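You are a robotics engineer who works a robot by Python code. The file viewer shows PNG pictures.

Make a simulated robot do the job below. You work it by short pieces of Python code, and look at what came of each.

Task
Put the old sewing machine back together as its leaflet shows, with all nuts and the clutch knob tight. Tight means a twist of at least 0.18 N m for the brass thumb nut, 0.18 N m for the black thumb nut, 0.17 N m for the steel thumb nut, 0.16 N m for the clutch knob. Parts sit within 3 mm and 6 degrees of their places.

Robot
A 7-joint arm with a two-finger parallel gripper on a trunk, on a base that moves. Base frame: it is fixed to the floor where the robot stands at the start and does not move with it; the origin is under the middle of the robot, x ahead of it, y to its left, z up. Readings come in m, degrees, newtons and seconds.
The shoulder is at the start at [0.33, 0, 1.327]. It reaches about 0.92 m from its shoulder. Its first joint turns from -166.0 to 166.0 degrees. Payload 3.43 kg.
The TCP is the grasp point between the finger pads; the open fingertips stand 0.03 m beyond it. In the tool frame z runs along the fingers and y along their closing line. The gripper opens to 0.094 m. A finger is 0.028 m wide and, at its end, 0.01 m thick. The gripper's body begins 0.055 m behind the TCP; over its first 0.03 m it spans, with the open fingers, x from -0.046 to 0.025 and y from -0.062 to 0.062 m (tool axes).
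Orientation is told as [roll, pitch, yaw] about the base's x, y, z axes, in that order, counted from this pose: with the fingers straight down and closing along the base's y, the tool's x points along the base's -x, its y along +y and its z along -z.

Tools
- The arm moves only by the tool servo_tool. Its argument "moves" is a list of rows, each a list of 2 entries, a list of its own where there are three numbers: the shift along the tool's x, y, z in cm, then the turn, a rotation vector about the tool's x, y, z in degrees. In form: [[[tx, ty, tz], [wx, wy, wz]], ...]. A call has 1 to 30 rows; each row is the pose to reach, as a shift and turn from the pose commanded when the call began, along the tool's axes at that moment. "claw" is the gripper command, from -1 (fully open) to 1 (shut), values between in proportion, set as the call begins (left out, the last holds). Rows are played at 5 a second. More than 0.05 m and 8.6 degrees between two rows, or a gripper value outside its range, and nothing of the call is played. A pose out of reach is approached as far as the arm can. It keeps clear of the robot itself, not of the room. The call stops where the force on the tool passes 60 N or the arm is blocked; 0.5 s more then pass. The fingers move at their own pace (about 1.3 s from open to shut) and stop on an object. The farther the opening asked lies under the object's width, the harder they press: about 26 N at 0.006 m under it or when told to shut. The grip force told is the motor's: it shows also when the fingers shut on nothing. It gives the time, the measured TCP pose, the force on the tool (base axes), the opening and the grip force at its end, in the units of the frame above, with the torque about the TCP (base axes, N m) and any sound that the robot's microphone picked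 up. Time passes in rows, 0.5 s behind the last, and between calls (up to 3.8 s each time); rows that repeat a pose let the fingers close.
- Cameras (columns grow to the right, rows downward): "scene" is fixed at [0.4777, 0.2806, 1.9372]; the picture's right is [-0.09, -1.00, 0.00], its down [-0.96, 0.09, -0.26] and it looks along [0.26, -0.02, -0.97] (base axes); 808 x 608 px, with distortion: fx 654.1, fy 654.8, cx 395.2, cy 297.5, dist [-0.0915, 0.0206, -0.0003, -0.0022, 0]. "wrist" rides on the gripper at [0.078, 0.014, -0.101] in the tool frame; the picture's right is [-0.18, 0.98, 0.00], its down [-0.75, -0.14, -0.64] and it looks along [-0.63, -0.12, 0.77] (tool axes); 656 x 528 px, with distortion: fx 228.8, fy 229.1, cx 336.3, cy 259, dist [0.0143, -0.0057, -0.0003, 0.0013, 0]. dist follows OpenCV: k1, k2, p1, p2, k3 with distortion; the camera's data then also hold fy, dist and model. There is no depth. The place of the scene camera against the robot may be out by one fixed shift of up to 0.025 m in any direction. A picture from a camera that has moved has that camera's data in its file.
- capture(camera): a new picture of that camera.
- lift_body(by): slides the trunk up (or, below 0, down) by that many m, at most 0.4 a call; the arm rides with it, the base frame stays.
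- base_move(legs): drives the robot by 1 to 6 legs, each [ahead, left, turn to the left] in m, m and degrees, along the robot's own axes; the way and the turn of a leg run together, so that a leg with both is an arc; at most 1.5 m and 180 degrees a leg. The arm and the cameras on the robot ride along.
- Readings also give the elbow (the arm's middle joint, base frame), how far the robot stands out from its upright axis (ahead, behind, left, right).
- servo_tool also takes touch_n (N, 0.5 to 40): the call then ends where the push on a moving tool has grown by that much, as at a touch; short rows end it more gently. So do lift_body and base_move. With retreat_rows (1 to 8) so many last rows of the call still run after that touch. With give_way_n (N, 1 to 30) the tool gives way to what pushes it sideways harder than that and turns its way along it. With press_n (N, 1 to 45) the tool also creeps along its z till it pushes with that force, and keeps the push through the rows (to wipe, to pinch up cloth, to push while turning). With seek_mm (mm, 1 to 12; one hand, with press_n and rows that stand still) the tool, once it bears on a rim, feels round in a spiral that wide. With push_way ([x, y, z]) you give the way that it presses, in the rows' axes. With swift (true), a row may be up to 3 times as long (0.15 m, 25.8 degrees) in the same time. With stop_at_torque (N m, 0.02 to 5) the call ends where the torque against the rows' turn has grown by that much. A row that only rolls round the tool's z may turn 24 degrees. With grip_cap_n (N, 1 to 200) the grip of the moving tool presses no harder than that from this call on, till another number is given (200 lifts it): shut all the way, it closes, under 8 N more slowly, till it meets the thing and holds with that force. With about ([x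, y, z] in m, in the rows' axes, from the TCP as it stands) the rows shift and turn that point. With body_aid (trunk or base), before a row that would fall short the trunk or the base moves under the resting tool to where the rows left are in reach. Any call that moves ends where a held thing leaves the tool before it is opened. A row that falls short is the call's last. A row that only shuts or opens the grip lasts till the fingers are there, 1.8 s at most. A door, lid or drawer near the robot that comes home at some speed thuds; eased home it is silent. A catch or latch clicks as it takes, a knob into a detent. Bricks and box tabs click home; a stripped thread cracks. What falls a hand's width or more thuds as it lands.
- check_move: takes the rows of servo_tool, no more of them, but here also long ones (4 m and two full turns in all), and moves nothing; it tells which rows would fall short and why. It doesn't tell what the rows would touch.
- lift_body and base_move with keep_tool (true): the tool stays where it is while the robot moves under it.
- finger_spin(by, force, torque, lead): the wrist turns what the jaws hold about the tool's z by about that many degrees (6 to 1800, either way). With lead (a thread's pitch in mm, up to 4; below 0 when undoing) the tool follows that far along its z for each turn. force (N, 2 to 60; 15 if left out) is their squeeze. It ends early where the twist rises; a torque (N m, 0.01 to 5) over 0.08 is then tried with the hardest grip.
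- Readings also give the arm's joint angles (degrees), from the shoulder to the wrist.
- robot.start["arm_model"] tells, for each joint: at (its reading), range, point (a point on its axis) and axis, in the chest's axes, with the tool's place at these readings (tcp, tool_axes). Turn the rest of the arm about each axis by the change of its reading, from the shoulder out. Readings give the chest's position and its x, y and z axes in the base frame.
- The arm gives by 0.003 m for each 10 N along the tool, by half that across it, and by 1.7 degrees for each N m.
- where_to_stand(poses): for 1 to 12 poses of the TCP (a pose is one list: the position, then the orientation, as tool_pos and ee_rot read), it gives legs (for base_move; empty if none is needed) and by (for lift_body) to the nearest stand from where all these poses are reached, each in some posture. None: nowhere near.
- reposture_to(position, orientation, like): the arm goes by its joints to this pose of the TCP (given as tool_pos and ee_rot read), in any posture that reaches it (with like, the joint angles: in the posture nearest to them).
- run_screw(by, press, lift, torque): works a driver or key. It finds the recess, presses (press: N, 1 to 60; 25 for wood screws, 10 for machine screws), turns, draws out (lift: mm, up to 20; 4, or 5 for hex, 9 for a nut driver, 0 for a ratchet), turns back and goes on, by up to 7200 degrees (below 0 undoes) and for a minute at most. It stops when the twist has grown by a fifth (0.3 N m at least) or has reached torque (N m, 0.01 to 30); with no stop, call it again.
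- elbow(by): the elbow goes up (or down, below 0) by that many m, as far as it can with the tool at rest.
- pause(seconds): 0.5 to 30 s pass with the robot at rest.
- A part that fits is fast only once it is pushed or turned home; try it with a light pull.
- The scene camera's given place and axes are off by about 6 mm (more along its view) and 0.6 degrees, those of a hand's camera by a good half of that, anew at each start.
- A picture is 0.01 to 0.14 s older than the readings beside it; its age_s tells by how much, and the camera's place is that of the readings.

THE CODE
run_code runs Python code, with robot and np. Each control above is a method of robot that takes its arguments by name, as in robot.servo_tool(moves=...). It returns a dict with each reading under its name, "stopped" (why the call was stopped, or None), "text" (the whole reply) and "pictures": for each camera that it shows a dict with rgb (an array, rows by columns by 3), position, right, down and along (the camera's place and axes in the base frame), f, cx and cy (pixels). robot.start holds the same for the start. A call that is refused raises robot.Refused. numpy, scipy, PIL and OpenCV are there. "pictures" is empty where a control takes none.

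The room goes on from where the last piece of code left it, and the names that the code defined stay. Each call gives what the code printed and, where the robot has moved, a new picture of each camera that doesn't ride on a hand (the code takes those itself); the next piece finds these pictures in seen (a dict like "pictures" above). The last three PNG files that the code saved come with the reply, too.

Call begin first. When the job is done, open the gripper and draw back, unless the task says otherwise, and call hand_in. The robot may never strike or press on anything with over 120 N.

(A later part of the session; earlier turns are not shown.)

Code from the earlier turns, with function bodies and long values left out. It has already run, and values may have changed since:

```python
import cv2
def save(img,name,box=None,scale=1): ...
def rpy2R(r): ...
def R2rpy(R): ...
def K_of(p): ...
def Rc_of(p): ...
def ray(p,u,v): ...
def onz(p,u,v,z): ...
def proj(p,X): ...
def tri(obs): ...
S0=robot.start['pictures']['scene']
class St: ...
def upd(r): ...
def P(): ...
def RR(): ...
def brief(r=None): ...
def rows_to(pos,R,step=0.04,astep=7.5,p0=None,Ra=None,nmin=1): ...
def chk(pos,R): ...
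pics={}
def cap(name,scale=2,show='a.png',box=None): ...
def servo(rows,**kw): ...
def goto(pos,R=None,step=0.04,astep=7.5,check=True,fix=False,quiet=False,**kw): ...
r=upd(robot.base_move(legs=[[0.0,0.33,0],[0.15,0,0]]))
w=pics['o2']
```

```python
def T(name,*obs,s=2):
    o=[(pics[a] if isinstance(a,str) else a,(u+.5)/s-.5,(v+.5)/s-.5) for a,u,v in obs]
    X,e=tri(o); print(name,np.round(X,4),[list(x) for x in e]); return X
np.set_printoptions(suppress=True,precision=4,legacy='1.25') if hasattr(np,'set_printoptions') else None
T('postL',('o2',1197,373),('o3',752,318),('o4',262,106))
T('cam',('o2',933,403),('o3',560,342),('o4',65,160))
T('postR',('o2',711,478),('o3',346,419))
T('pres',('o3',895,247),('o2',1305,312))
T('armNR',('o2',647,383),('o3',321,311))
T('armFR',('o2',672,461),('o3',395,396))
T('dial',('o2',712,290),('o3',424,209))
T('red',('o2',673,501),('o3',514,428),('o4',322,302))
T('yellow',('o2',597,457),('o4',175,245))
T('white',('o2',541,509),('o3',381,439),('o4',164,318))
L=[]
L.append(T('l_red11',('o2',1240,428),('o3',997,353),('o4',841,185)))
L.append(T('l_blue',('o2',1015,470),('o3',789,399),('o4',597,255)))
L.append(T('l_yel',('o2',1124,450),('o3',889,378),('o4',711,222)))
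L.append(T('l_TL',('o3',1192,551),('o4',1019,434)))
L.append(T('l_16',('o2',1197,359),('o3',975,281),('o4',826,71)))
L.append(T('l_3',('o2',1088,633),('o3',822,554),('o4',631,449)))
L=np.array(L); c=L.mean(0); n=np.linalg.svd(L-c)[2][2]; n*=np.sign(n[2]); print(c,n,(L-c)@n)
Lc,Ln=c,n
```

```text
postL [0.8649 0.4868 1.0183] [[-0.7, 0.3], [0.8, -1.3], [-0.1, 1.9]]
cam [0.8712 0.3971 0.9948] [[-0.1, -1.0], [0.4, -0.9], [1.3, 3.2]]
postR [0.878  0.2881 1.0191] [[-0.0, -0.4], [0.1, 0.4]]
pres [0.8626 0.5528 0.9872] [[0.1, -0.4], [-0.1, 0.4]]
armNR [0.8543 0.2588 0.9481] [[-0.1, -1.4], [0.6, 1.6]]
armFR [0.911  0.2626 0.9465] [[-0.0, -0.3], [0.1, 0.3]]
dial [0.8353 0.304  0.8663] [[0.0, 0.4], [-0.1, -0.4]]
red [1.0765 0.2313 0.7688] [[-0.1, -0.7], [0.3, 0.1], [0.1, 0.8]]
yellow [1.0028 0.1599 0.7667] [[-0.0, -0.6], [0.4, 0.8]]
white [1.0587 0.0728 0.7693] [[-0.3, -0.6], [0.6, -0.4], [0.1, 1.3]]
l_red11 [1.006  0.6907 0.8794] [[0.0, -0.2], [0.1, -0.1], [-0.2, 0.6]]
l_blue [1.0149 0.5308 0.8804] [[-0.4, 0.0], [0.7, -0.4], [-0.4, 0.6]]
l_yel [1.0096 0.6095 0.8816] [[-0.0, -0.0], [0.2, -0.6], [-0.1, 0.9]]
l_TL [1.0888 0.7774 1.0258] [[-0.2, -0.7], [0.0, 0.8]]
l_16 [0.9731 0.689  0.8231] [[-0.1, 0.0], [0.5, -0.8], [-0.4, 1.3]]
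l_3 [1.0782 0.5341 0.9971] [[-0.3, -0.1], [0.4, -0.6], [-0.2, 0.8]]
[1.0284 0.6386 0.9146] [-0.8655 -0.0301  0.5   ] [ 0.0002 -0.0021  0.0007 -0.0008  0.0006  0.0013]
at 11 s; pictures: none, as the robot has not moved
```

```python
CAMOFF=np.array([0.078,0.014,-0.101])
def tcp_for_cam(c,R): return np.array(c)-R@CAMOFF
eu=np.cross([0,0,1.],Ln); eu/=np.linalg.norm(eu)   # rightwards on the leaflet
ev=np.cross(eu,Ln)
if ev[2]>0: ev=-ev
print(eu,ev)
def rect(p,c,eu,ev,w,h,res):
    us=(np.arange(int(w/res))-w/res/2)*res; vs=(np.arange(int(h/res))-h/res/2)*res
    U,V=np.meshgrid(us,vs); X=c+U[...,None]*eu+V[...,None]*ev
    uv=proj(p,X.reshape(-1,3)).reshape(len(vs),len(us),2).astype(np.float32)
    return cv2.remap(p['rgb'],uv[...,0],uv[...,1],cv2.INTER_CUBIC)
R=rpy2R([0,-25,0])
for i,y in enumerate([0.68,0.58,0.46]):
    t=tcp_for_cam([0.915+(0.6-y)*0.035,y,1.10],R); tip=t+R[:,2]*0.03
    print(t,(tip-Lc)@Ln)
    goto(t,R); p=cap('l%d'%i,show=None)
    cc=Lc+eu*((Lc[1]-y+0.0)/-eu[1])+ev*(0.03)
    save(rect(p,cc,eu,ev,0.30,0.32,0.00025),'abc'[i]+'.png')
```

```text
[ 0.0348 -0.9994  0.    ] [-0.4997 -0.0174 -0.866 ]
[1.0256 0.666  1.0414] 0.0405112367150556
t=12.6 pos=[1.0252, 0.666, 1.0407] rot=[-0.3, -24.7, -0.1] F=[-0.4, 0.3, 1.0] M=[0.0, -0.06, 0.0] gap=0.0939 grip=0.0 J=[-74.8, 72.3, 80.2, 70.9, -73.0, -68.6, 6.5] elb=[0.6091, 0.6647, 1.2223] | joints allow a turn about the tool's z of: [160.0, -190.0]
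[1.0291 0.566  1.0414] 0.040495274033755725
t=13.7 pos=[1.0303, 0.565, 1.0417] rot=[0.3, -25.4, -0.1] F=[0.4, 0.9, -0.1] M=[0.02, 0.01, 0.02] gap=0.0939 grip=0.2 J=[-72.2, 72.5, 83.7, 84.9, -66.7, -69.6, -11.8] elb=[0.6257, 0.6578, 1.2206] | joints allow a turn about the tool's z of: [120.0, -290.0]
[1.0333 0.446  1.0414] 0.04047611881619595
t=14.7 pos=[1.0338, 0.4478, 1.0411] rot=[-0.1, -24.9, 0.1] F=[-0.6, 0.3, 0.2] M=[0.0, 0.02, 0.01] gap=0.0939 grip=0.2 J=[-63.7, 72.4, 84.9, 94.1, -60.6, -74.3, -30.0] elb=[0.6741, 0.6324, 1.2175] | joints allow a turn about the tool's z of: [80.0, -290.0]
at 15 s; pictures: scene, a.png, b.png, c.png
```

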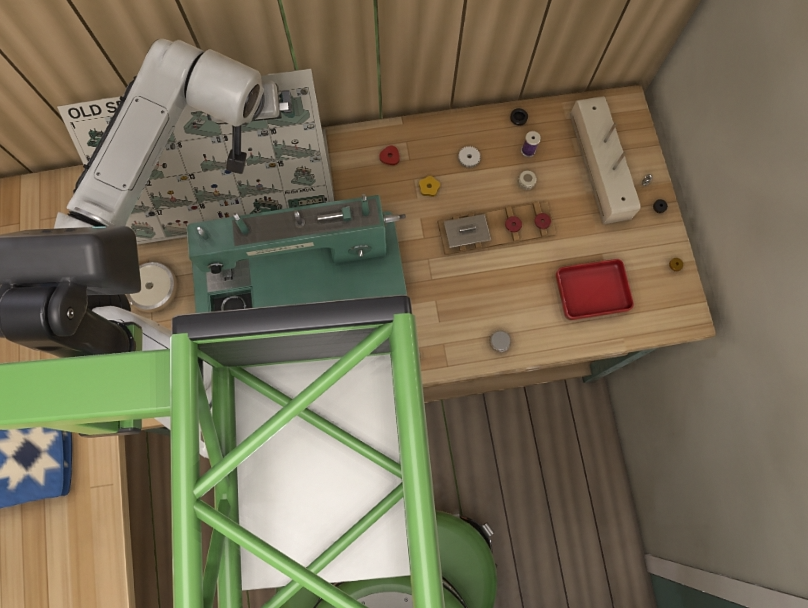

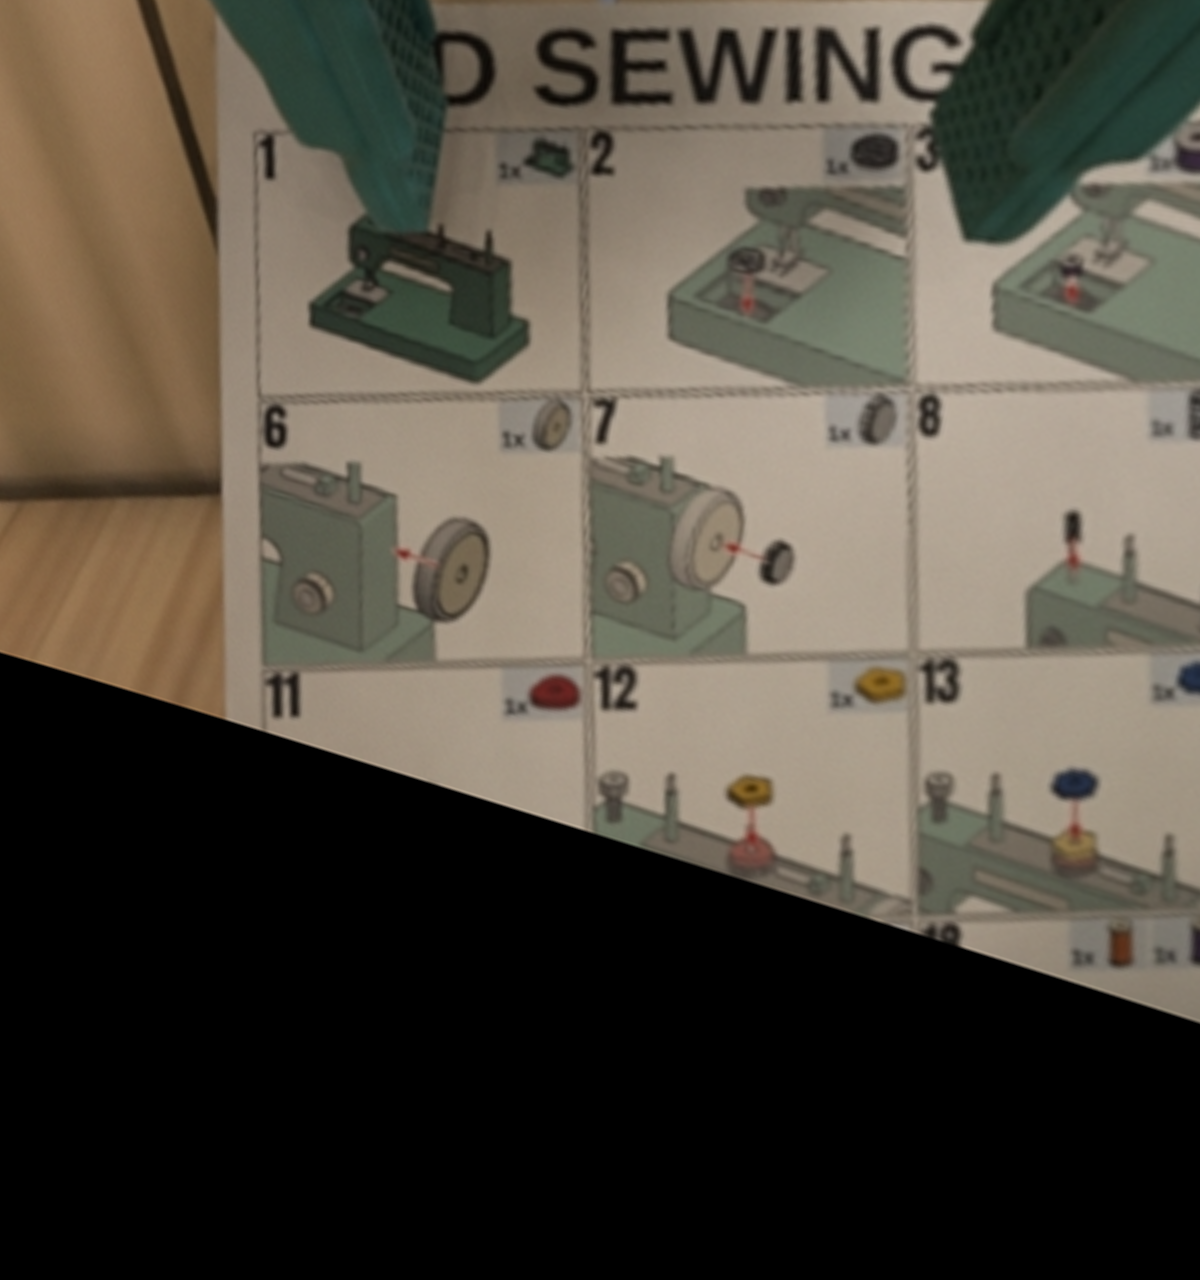

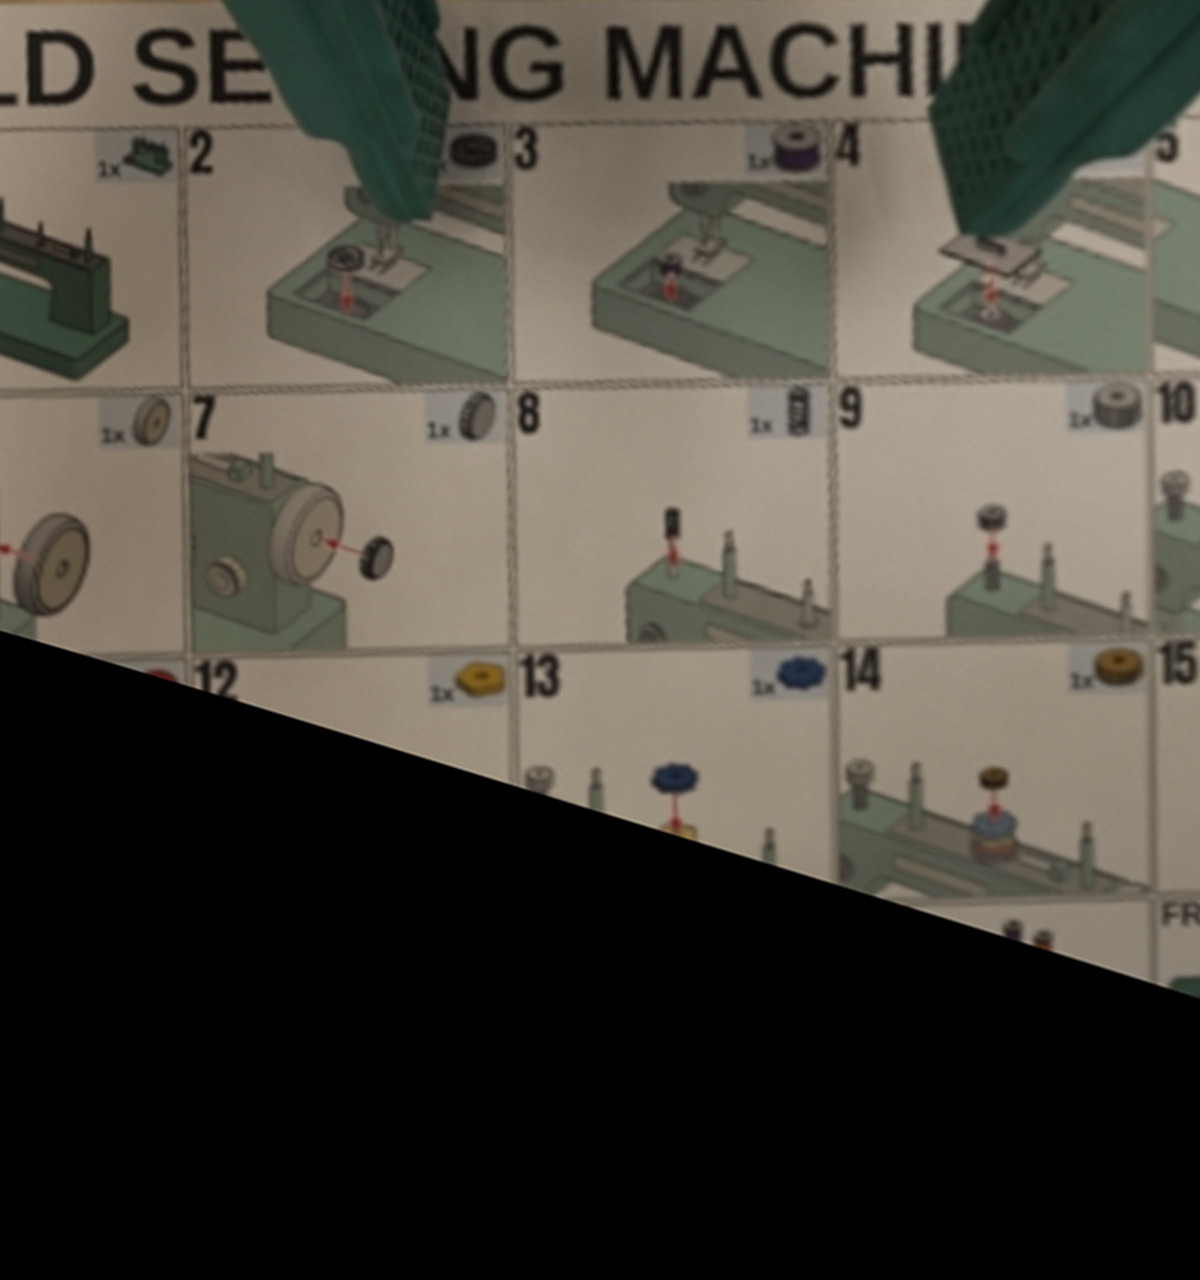

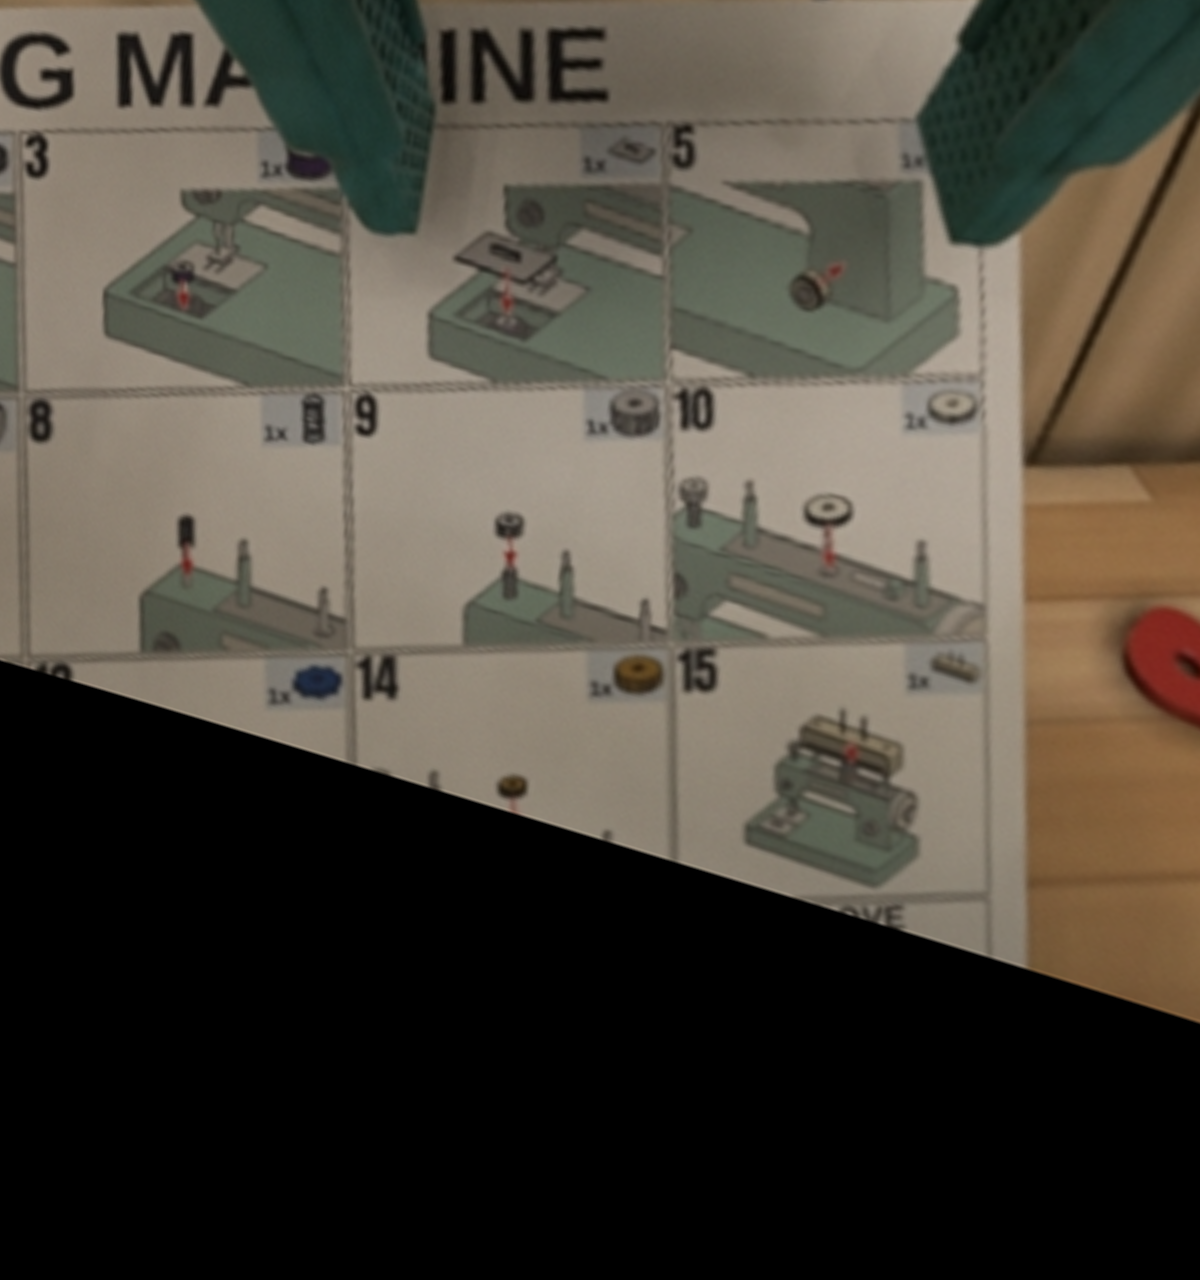

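```python
R=rpy2R([0,3,0])
goto(tcp_for_cam([0.925,0.46,1.11],R),R)
for i,y in enumerate([0.44,0.56,0.69]):
    t=tcp_for_cam([0.922+(0.6-y)*0.035,y,1.078],R); tip=t+R[:,2]*0.03
    print(t,(tip-Lc)@Ln)
    goto(t,R); p=cap('m%d'%i,show=None)
    cc=Lc+eu*((Lc[1]-y+0.0)/-eu[1])+ev*(0.10)
    save(rect(p,cc,eu,ev,0.24,0.17,0.00017),'abc'[i]+'.png')
```

```text
t=16.0 pos=[0.9961, 0.4449, 1.0063] rot=[0.2, 2.8, 0.0] F=[-0.3, 0.0, -0.5] M=[0.01, 0.02, 0.01] gap=0.0939 grip=0.1 J=[-55.1, 74.4, 88.0, 78.4, -75.3, -91.4, -23.4] elb=[0.715, 0.6005, 1.2254] | joints allow a turn about the tool's z of: [190.0, -160.0]
[1.0002 0.426  0.9731] 0.04646323663864009
t=16.7 pos=[1.0013, 0.4255, 0.9724] rot=[0.2, 3.3, 0.0] F=[0.3, 0.3, -0.4] M=[-0.02, -0.03, 0.0] gap=0.0939 grip=0.1 J=[-52.3, 71.4, 89.0, 75.8, -72.9, -89.5, -24.1] elb=[0.7262, 0.5845, 1.2096] | joints allow a turn about the tool's z of: [190.0, -160.0]
[0.996  0.546  0.9731] 0.04648239185619986
t=18.1 pos=[0.9963, 0.5466, 0.9735] rot=[-0.5, 2.9, 0.0] F=[0.1, 0.0, 0.5] M=[-0.03, 0.02, 0.01] gap=0.0939 grip=0.2 J=[-60.9, 72.8, 88.8, 67.9, -74.3, -87.4, -7.7] elb=[0.6871, 0.6217, 1.219] | joints allow a turn about the tool's z of: [180.0, -170.0]
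[0.9915 0.676  0.9731] 0.04650314334188958
t=19.4 pos=[0.991, 0.6762, 0.971] rot=[0.0, 2.9, 0.0] F=[-0.1, 0.4, -0.5] M=[0.01, 0.01, 0.0] gap=0.0939 grip=0.0 J=[-62.8, 74.4, 86.5, 49.1, -75.3, -85.2, 13.0] elb=[0.6754, 0.6316, 1.2285] | joints allow a turn about the tool's z of: [160.0, -190.0]
at 19 s; pictures: scene, a.png, b.png, c.png
```

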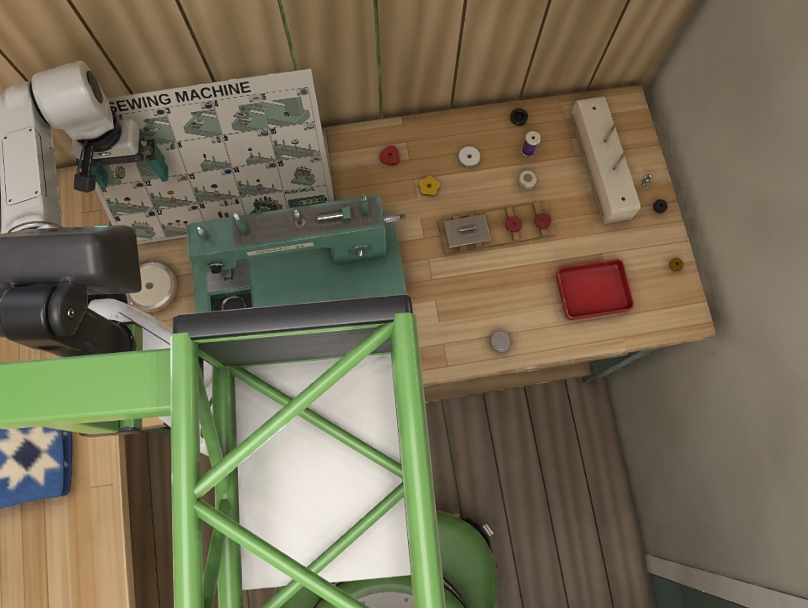

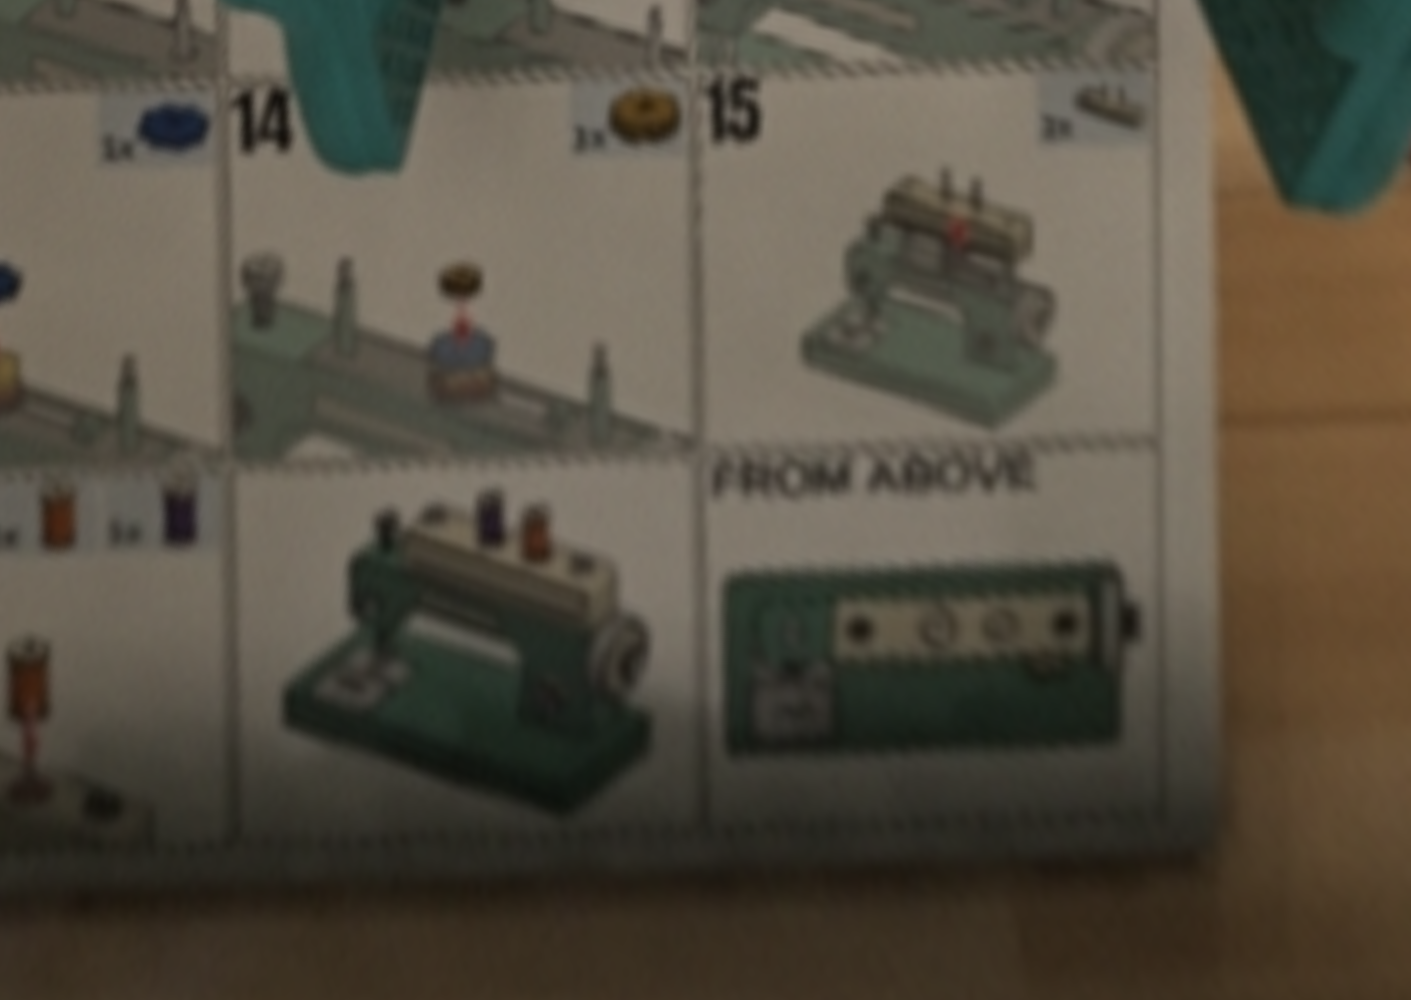

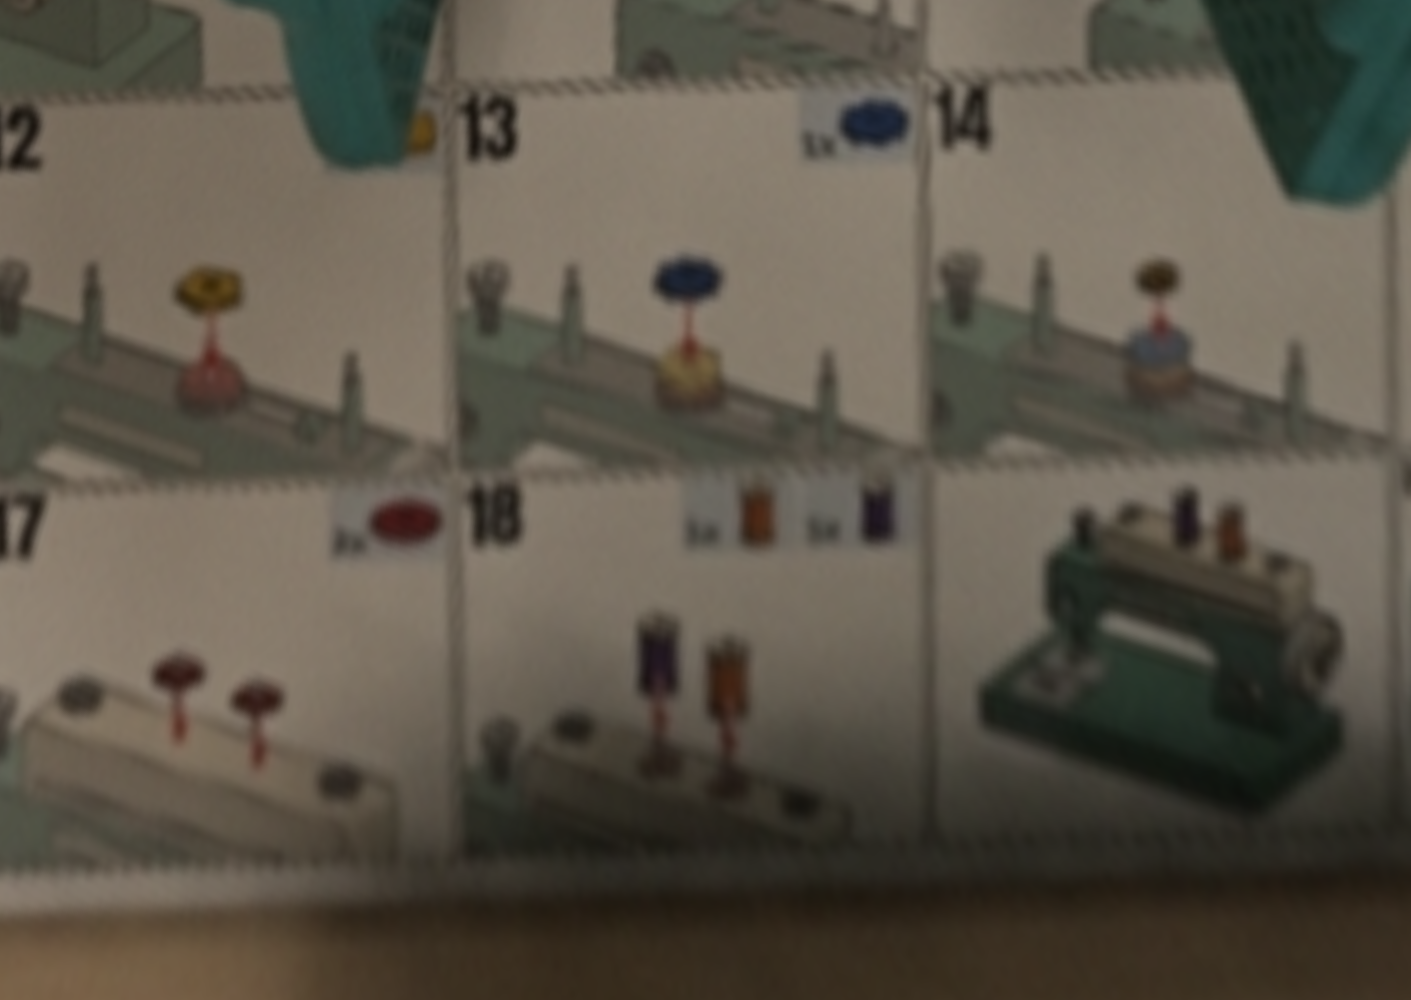

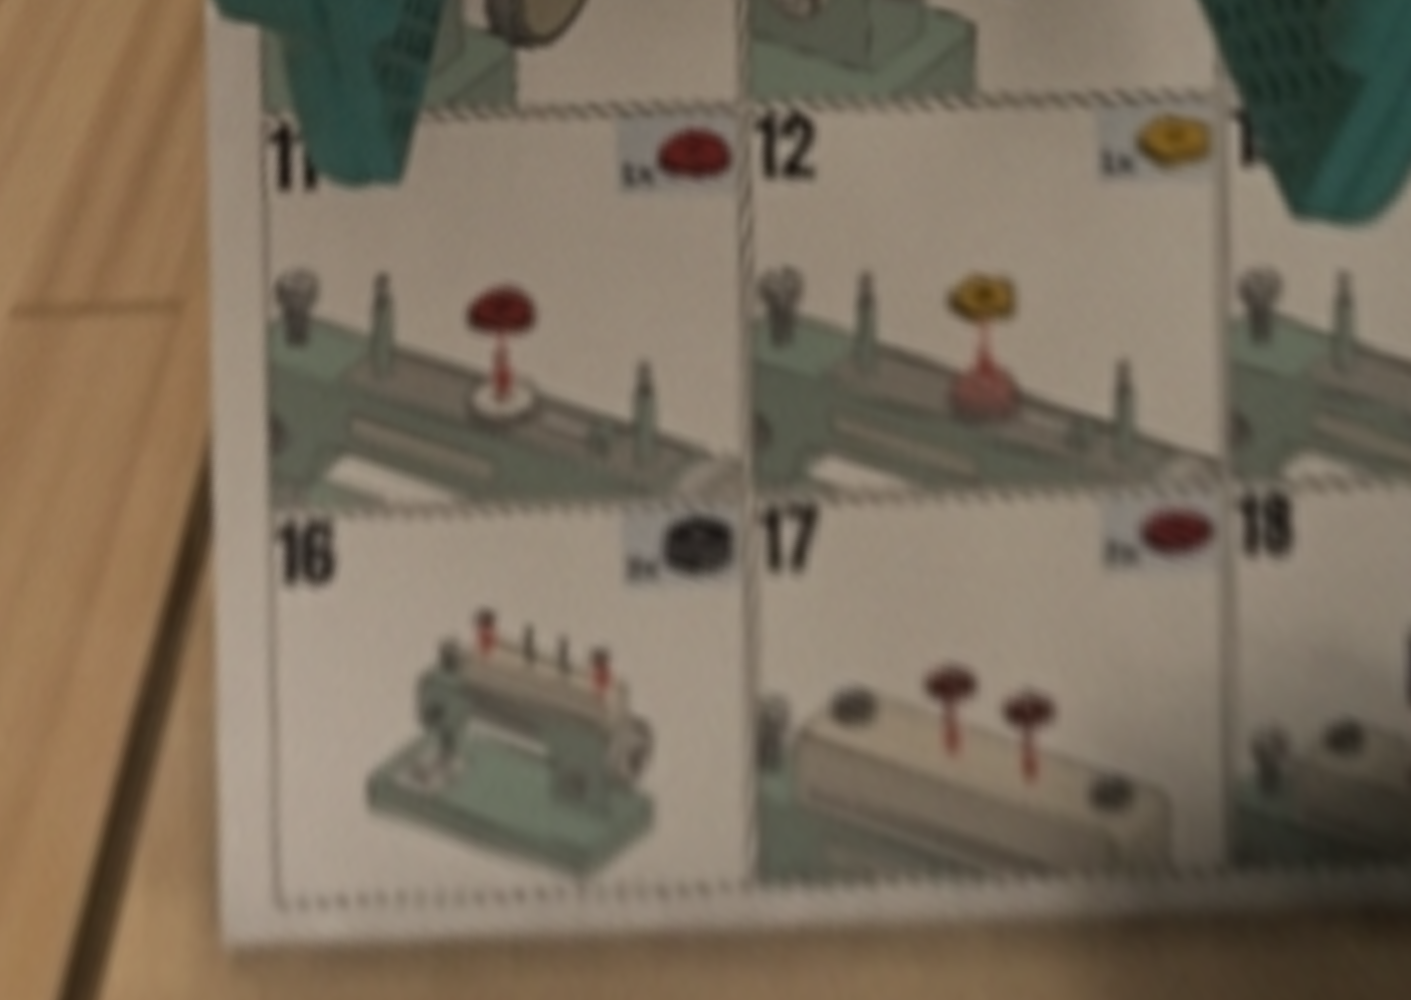

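```python
goto([0.98,0.66,1.10],[0,0,0])
goto([0.80,0.60,1.08],[0,0,0]); cap('c0',show='a.png')
goto([0.74,0.60,0.98],[0,0,0]); cap('c1',show='b.png')
goto([0.72,0.56,0.90],[0,-20,0]); cap('c2',show='c.png')
```

```text
t=20.8 pos=[0.9789, 0.6579, 1.1018] rot=[0.2, 0.1, 0.0] F=[-0.9, -0.6, 0.4] M=[0.02, -0.02, -0.01] gap=0.0939 grip=0.0 J=[-68.6, 82.1, 79.8, 65.1, -78.2, -95.9, 4.6] elb=[0.6495, 0.6601, 1.2807] | joints allow a turn about the tool's z of: [20.0, -180.0]
t=22.7 pos=[0.8012, 0.6008, 1.0794] rot=[0.0, -0.1, -0.2] F=[-0.2, 0.3, 1.5] M=[0.0, 0.02, -0.01] gap=0.0939 grip=0.1 J=[-95.0, 75.1, 84.0, 107.9, -77.4, -99.9, -11.1] elb=[0.4868, 0.6904, 1.2348] | joints allow a turn about the tool's z of: [180.0, -160.0]
t=23.8 pos=[0.7399, 0.6001, 0.9803] rot=[0.0, -0.2, 0.3] F=[-0.5, -0.5, 0.1] M=[0.01, 0.02, 0.0] gap=0.0939 grip=0.1 J=[-107.0, 67.8, 96.2, 112.9, -67.1, -93.0, -6.9] elb=[0.416, 0.6667, 1.1815] | joints allow a turn about the tool's z of: [180.0, -180.0]
t=24.7 pos=[0.721, 0.5596, 0.9017] rot=[0.1, -19.8, -0.2] F=[0.0, 0.0, -1.0] M=[0.0, 0.02, 0.0] gap=0.0939 grip=0.0 J=[-127.5, 57.6, 111.8, 120.9, -51.7, -70.6, 0.4] elb=[0.322, 0.5946, 1.1166] | joints allow a turn about the tool's z of: [140.0, -210.0]
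at 25 s; pictures: scene, a.png, b.png, c.png
```

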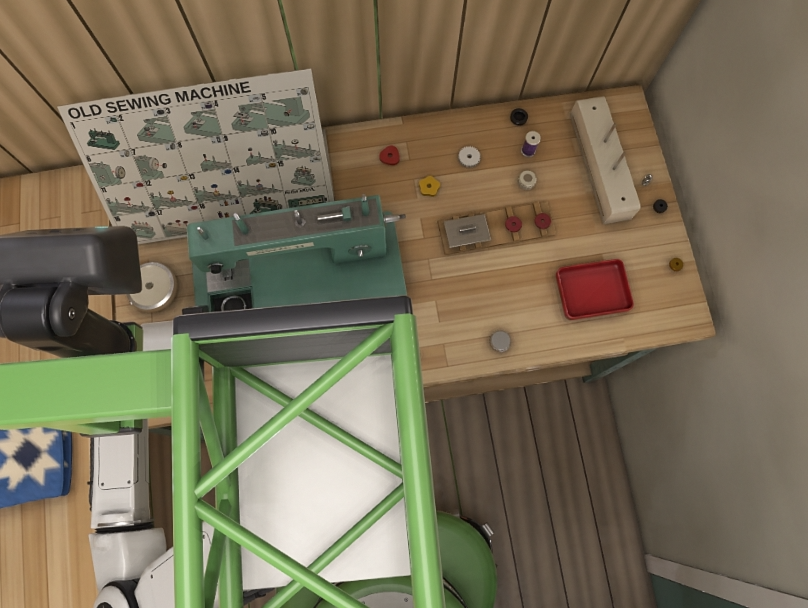

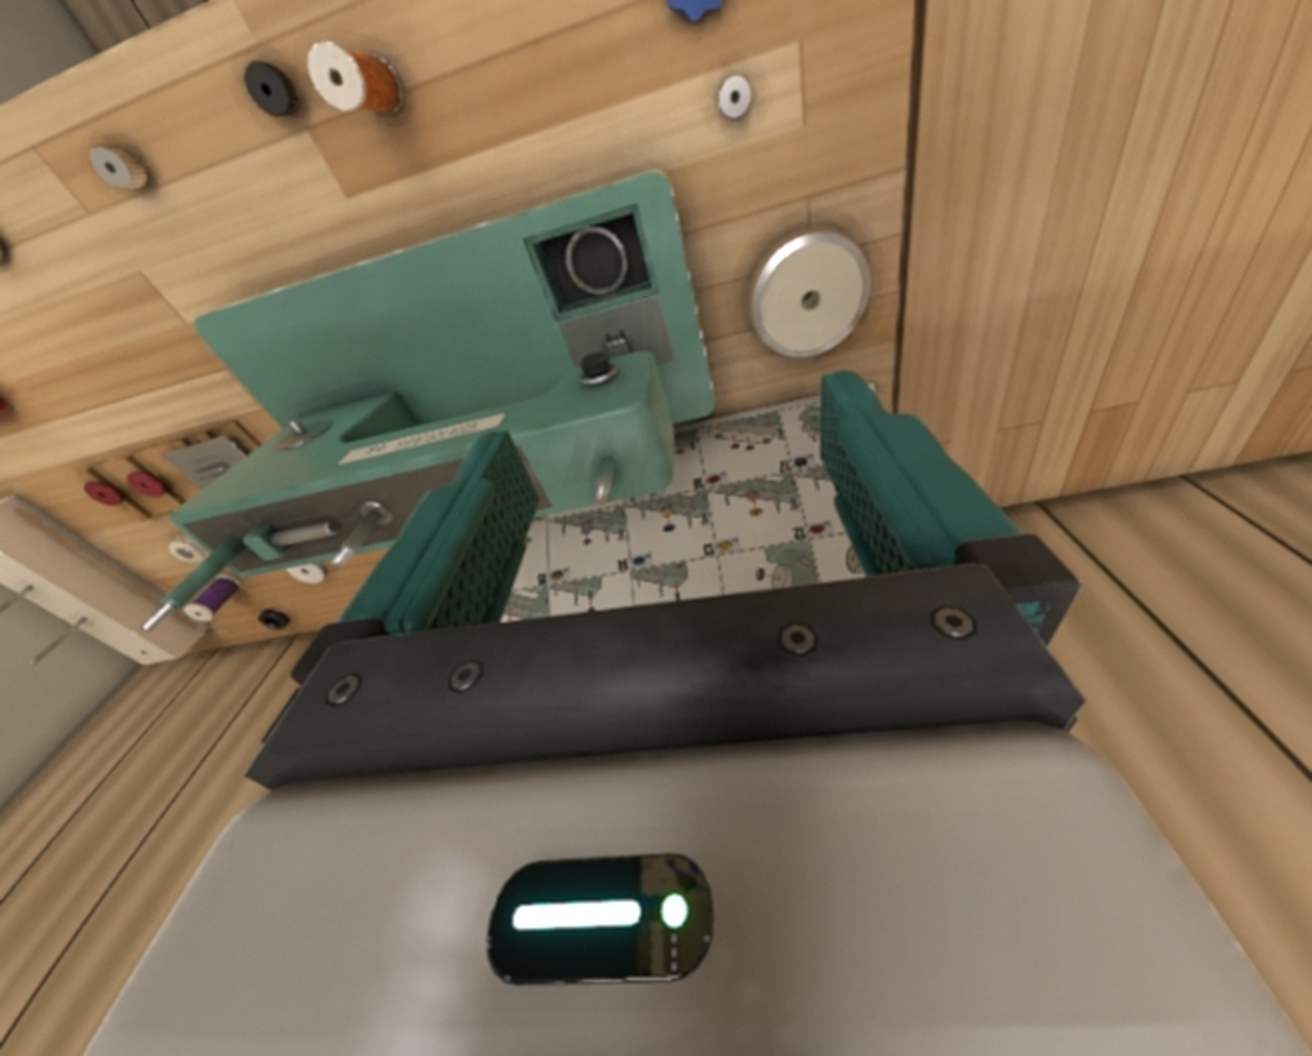

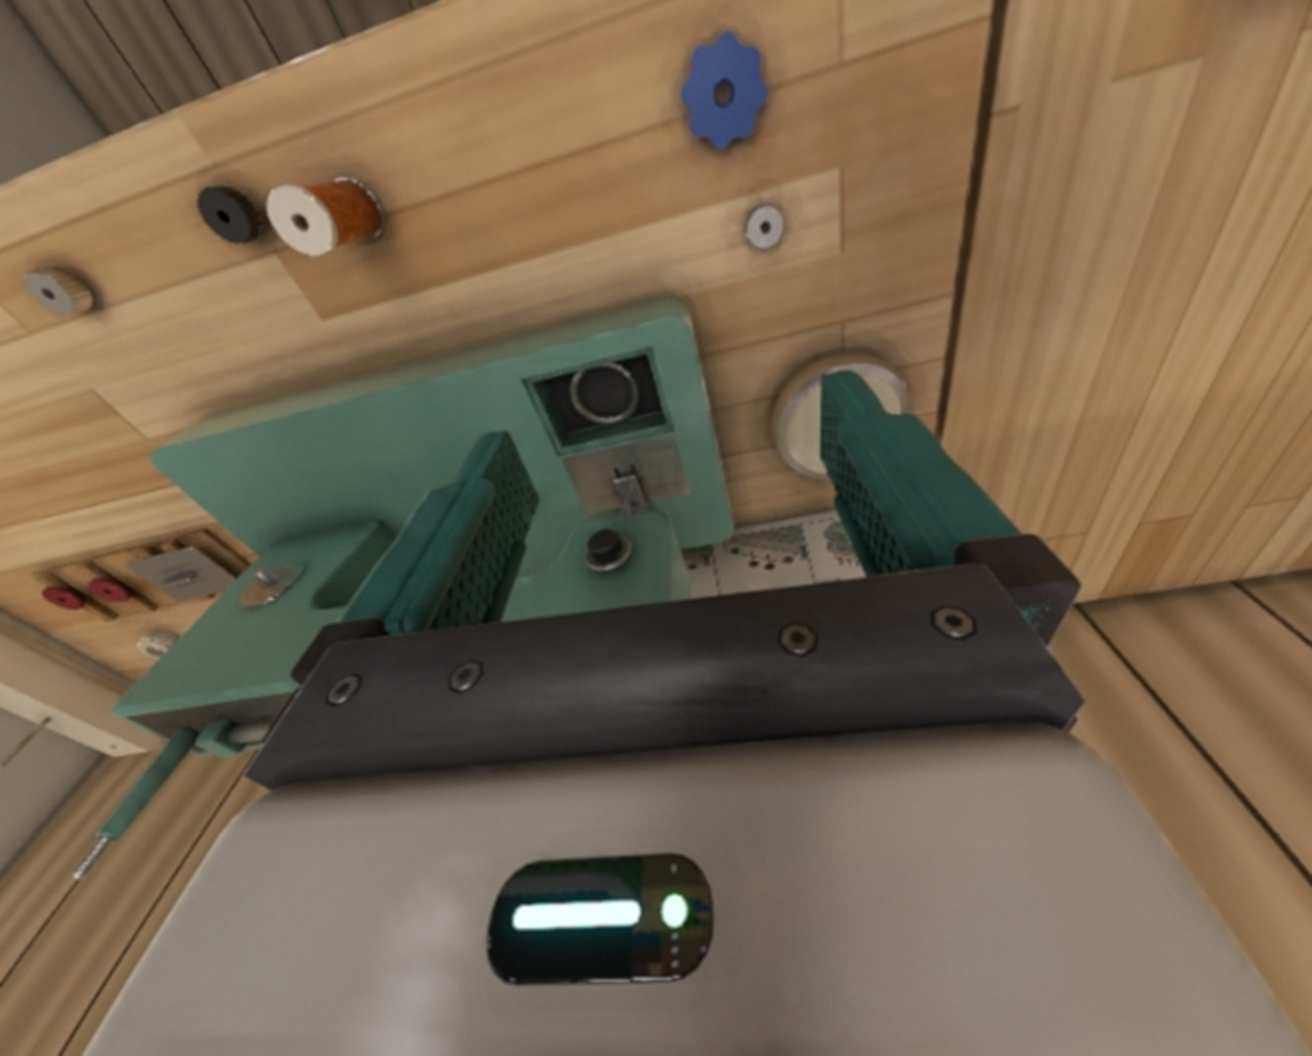

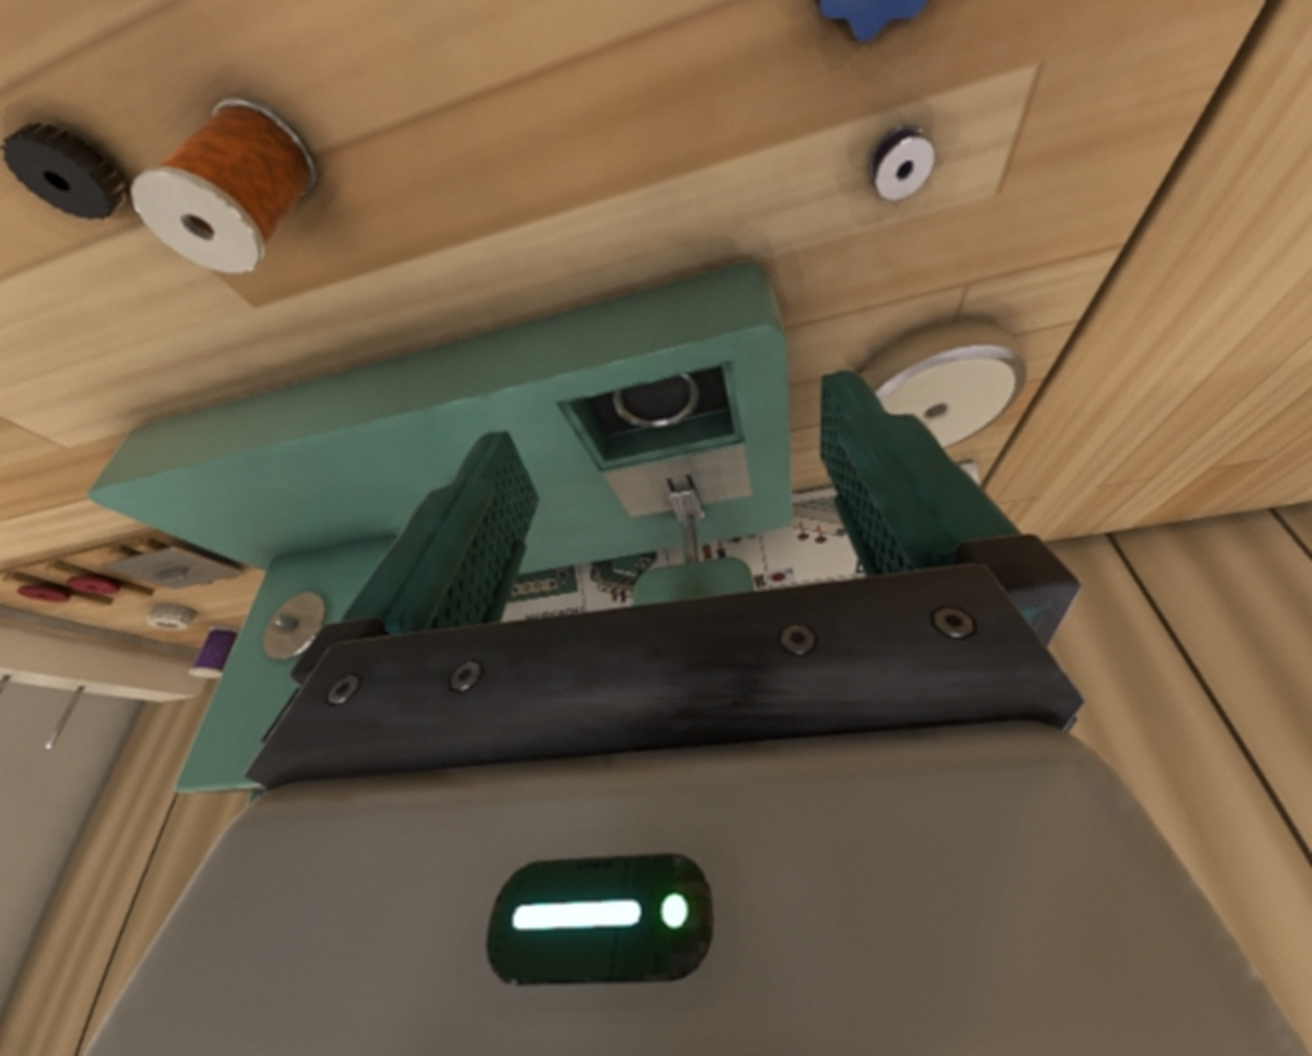

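```python
goto([0.70,0.56,0.93],[0,0,0]); cap('c3',show=None)
goto([0.70,0.60,0.93],[0,0,-80]); cap('c4',show='a.png')
goto([0.68,0.56,0.95],[0,0,-150]); cap('c5',show='b.png')
goto([0.70,0.56,0.93],[0,0,-40]); cap('c6',show=None)
goto([0.70,0.56,0.93],[0,0,80]); cap('c7',show='c.png')
```

```text
t=25.8 pos=[0.698, 0.5618, 0.9288] rot=[-0.3, -0.1, 0.3] F=[0.6, 0.2, -1.1] M=[-0.01, 0.0, 0.03] gap=0.0939 grip=0.0 J=[-114.9, 62.5, 105.3, 119.2, -59.1, -91.0, -8.1] elb=[0.3766, 0.6431, 1.1447] | joints allow a turn about the tool's z of: [190.0, -180.0]
t=28.6 pos=[0.7009, 0.5988, 0.9302] rot=[-0.2, 0.3, -80.3] F=[-0.1, 0.3, -0.6] M=[-0.01, -0.02, 0.01] gap=0.0939 grip=0.1 J=[-108.9, 77.6, 112.6, 113.3, -68.9, -75.2, 70.6] elb=[0.396, 0.6797, 1.2333] | joints allow a turn about the tool's z of: [110.0, -270.0]
t=31.0 pos=[0.681, 0.56, 0.949] rot=[-0.2, 0.1, -150.0] F=[-0.4, 0.8, 0.1] M=[-0.02, 0.0, -0.04] gap=0.0939 grip=0.1 J=[-105.4, 87.9, 119.2, 122.4, -71.2, -67.0, 128.3] elb=[0.4142, 0.695, 1.295] | joints allow a turn about the tool's z of: [40.0, -330.0]
t=34.5 pos=[0.699, 0.5608, 0.93] rot=[-0.3, -0.4, -40.0] F=[1.1, 0.6, 0.2] M=[0.02, 0.02, -0.01] gap=0.0939 grip=0.1 J=[-112.1, 68.7, 108.7, 119.0, -62.8, -84.9, 28.2] elb=[0.3867, 0.659, 1.1792] | joints allow a turn about the tool's z of: [150.0, -220.0]
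t=38.4 pos=[0.6985, 0.5609, 0.9294] rot=[0.1, -0.3, 80.3] F=[-0.3, -0.1, -0.5] M=[-0.02, 0.02, 0.01] gap=0.0939 grip=0.1 J=[-118.9, 52.7, 100.1, 120.4, -52.7, -100.7, -81.7] elb=[0.371, 0.6011, 1.0932] | joints allow a turn about the tool's z of: [240.0, -100.0]
at 38 s; pictures: scene, a.png, b.png, c.png
```

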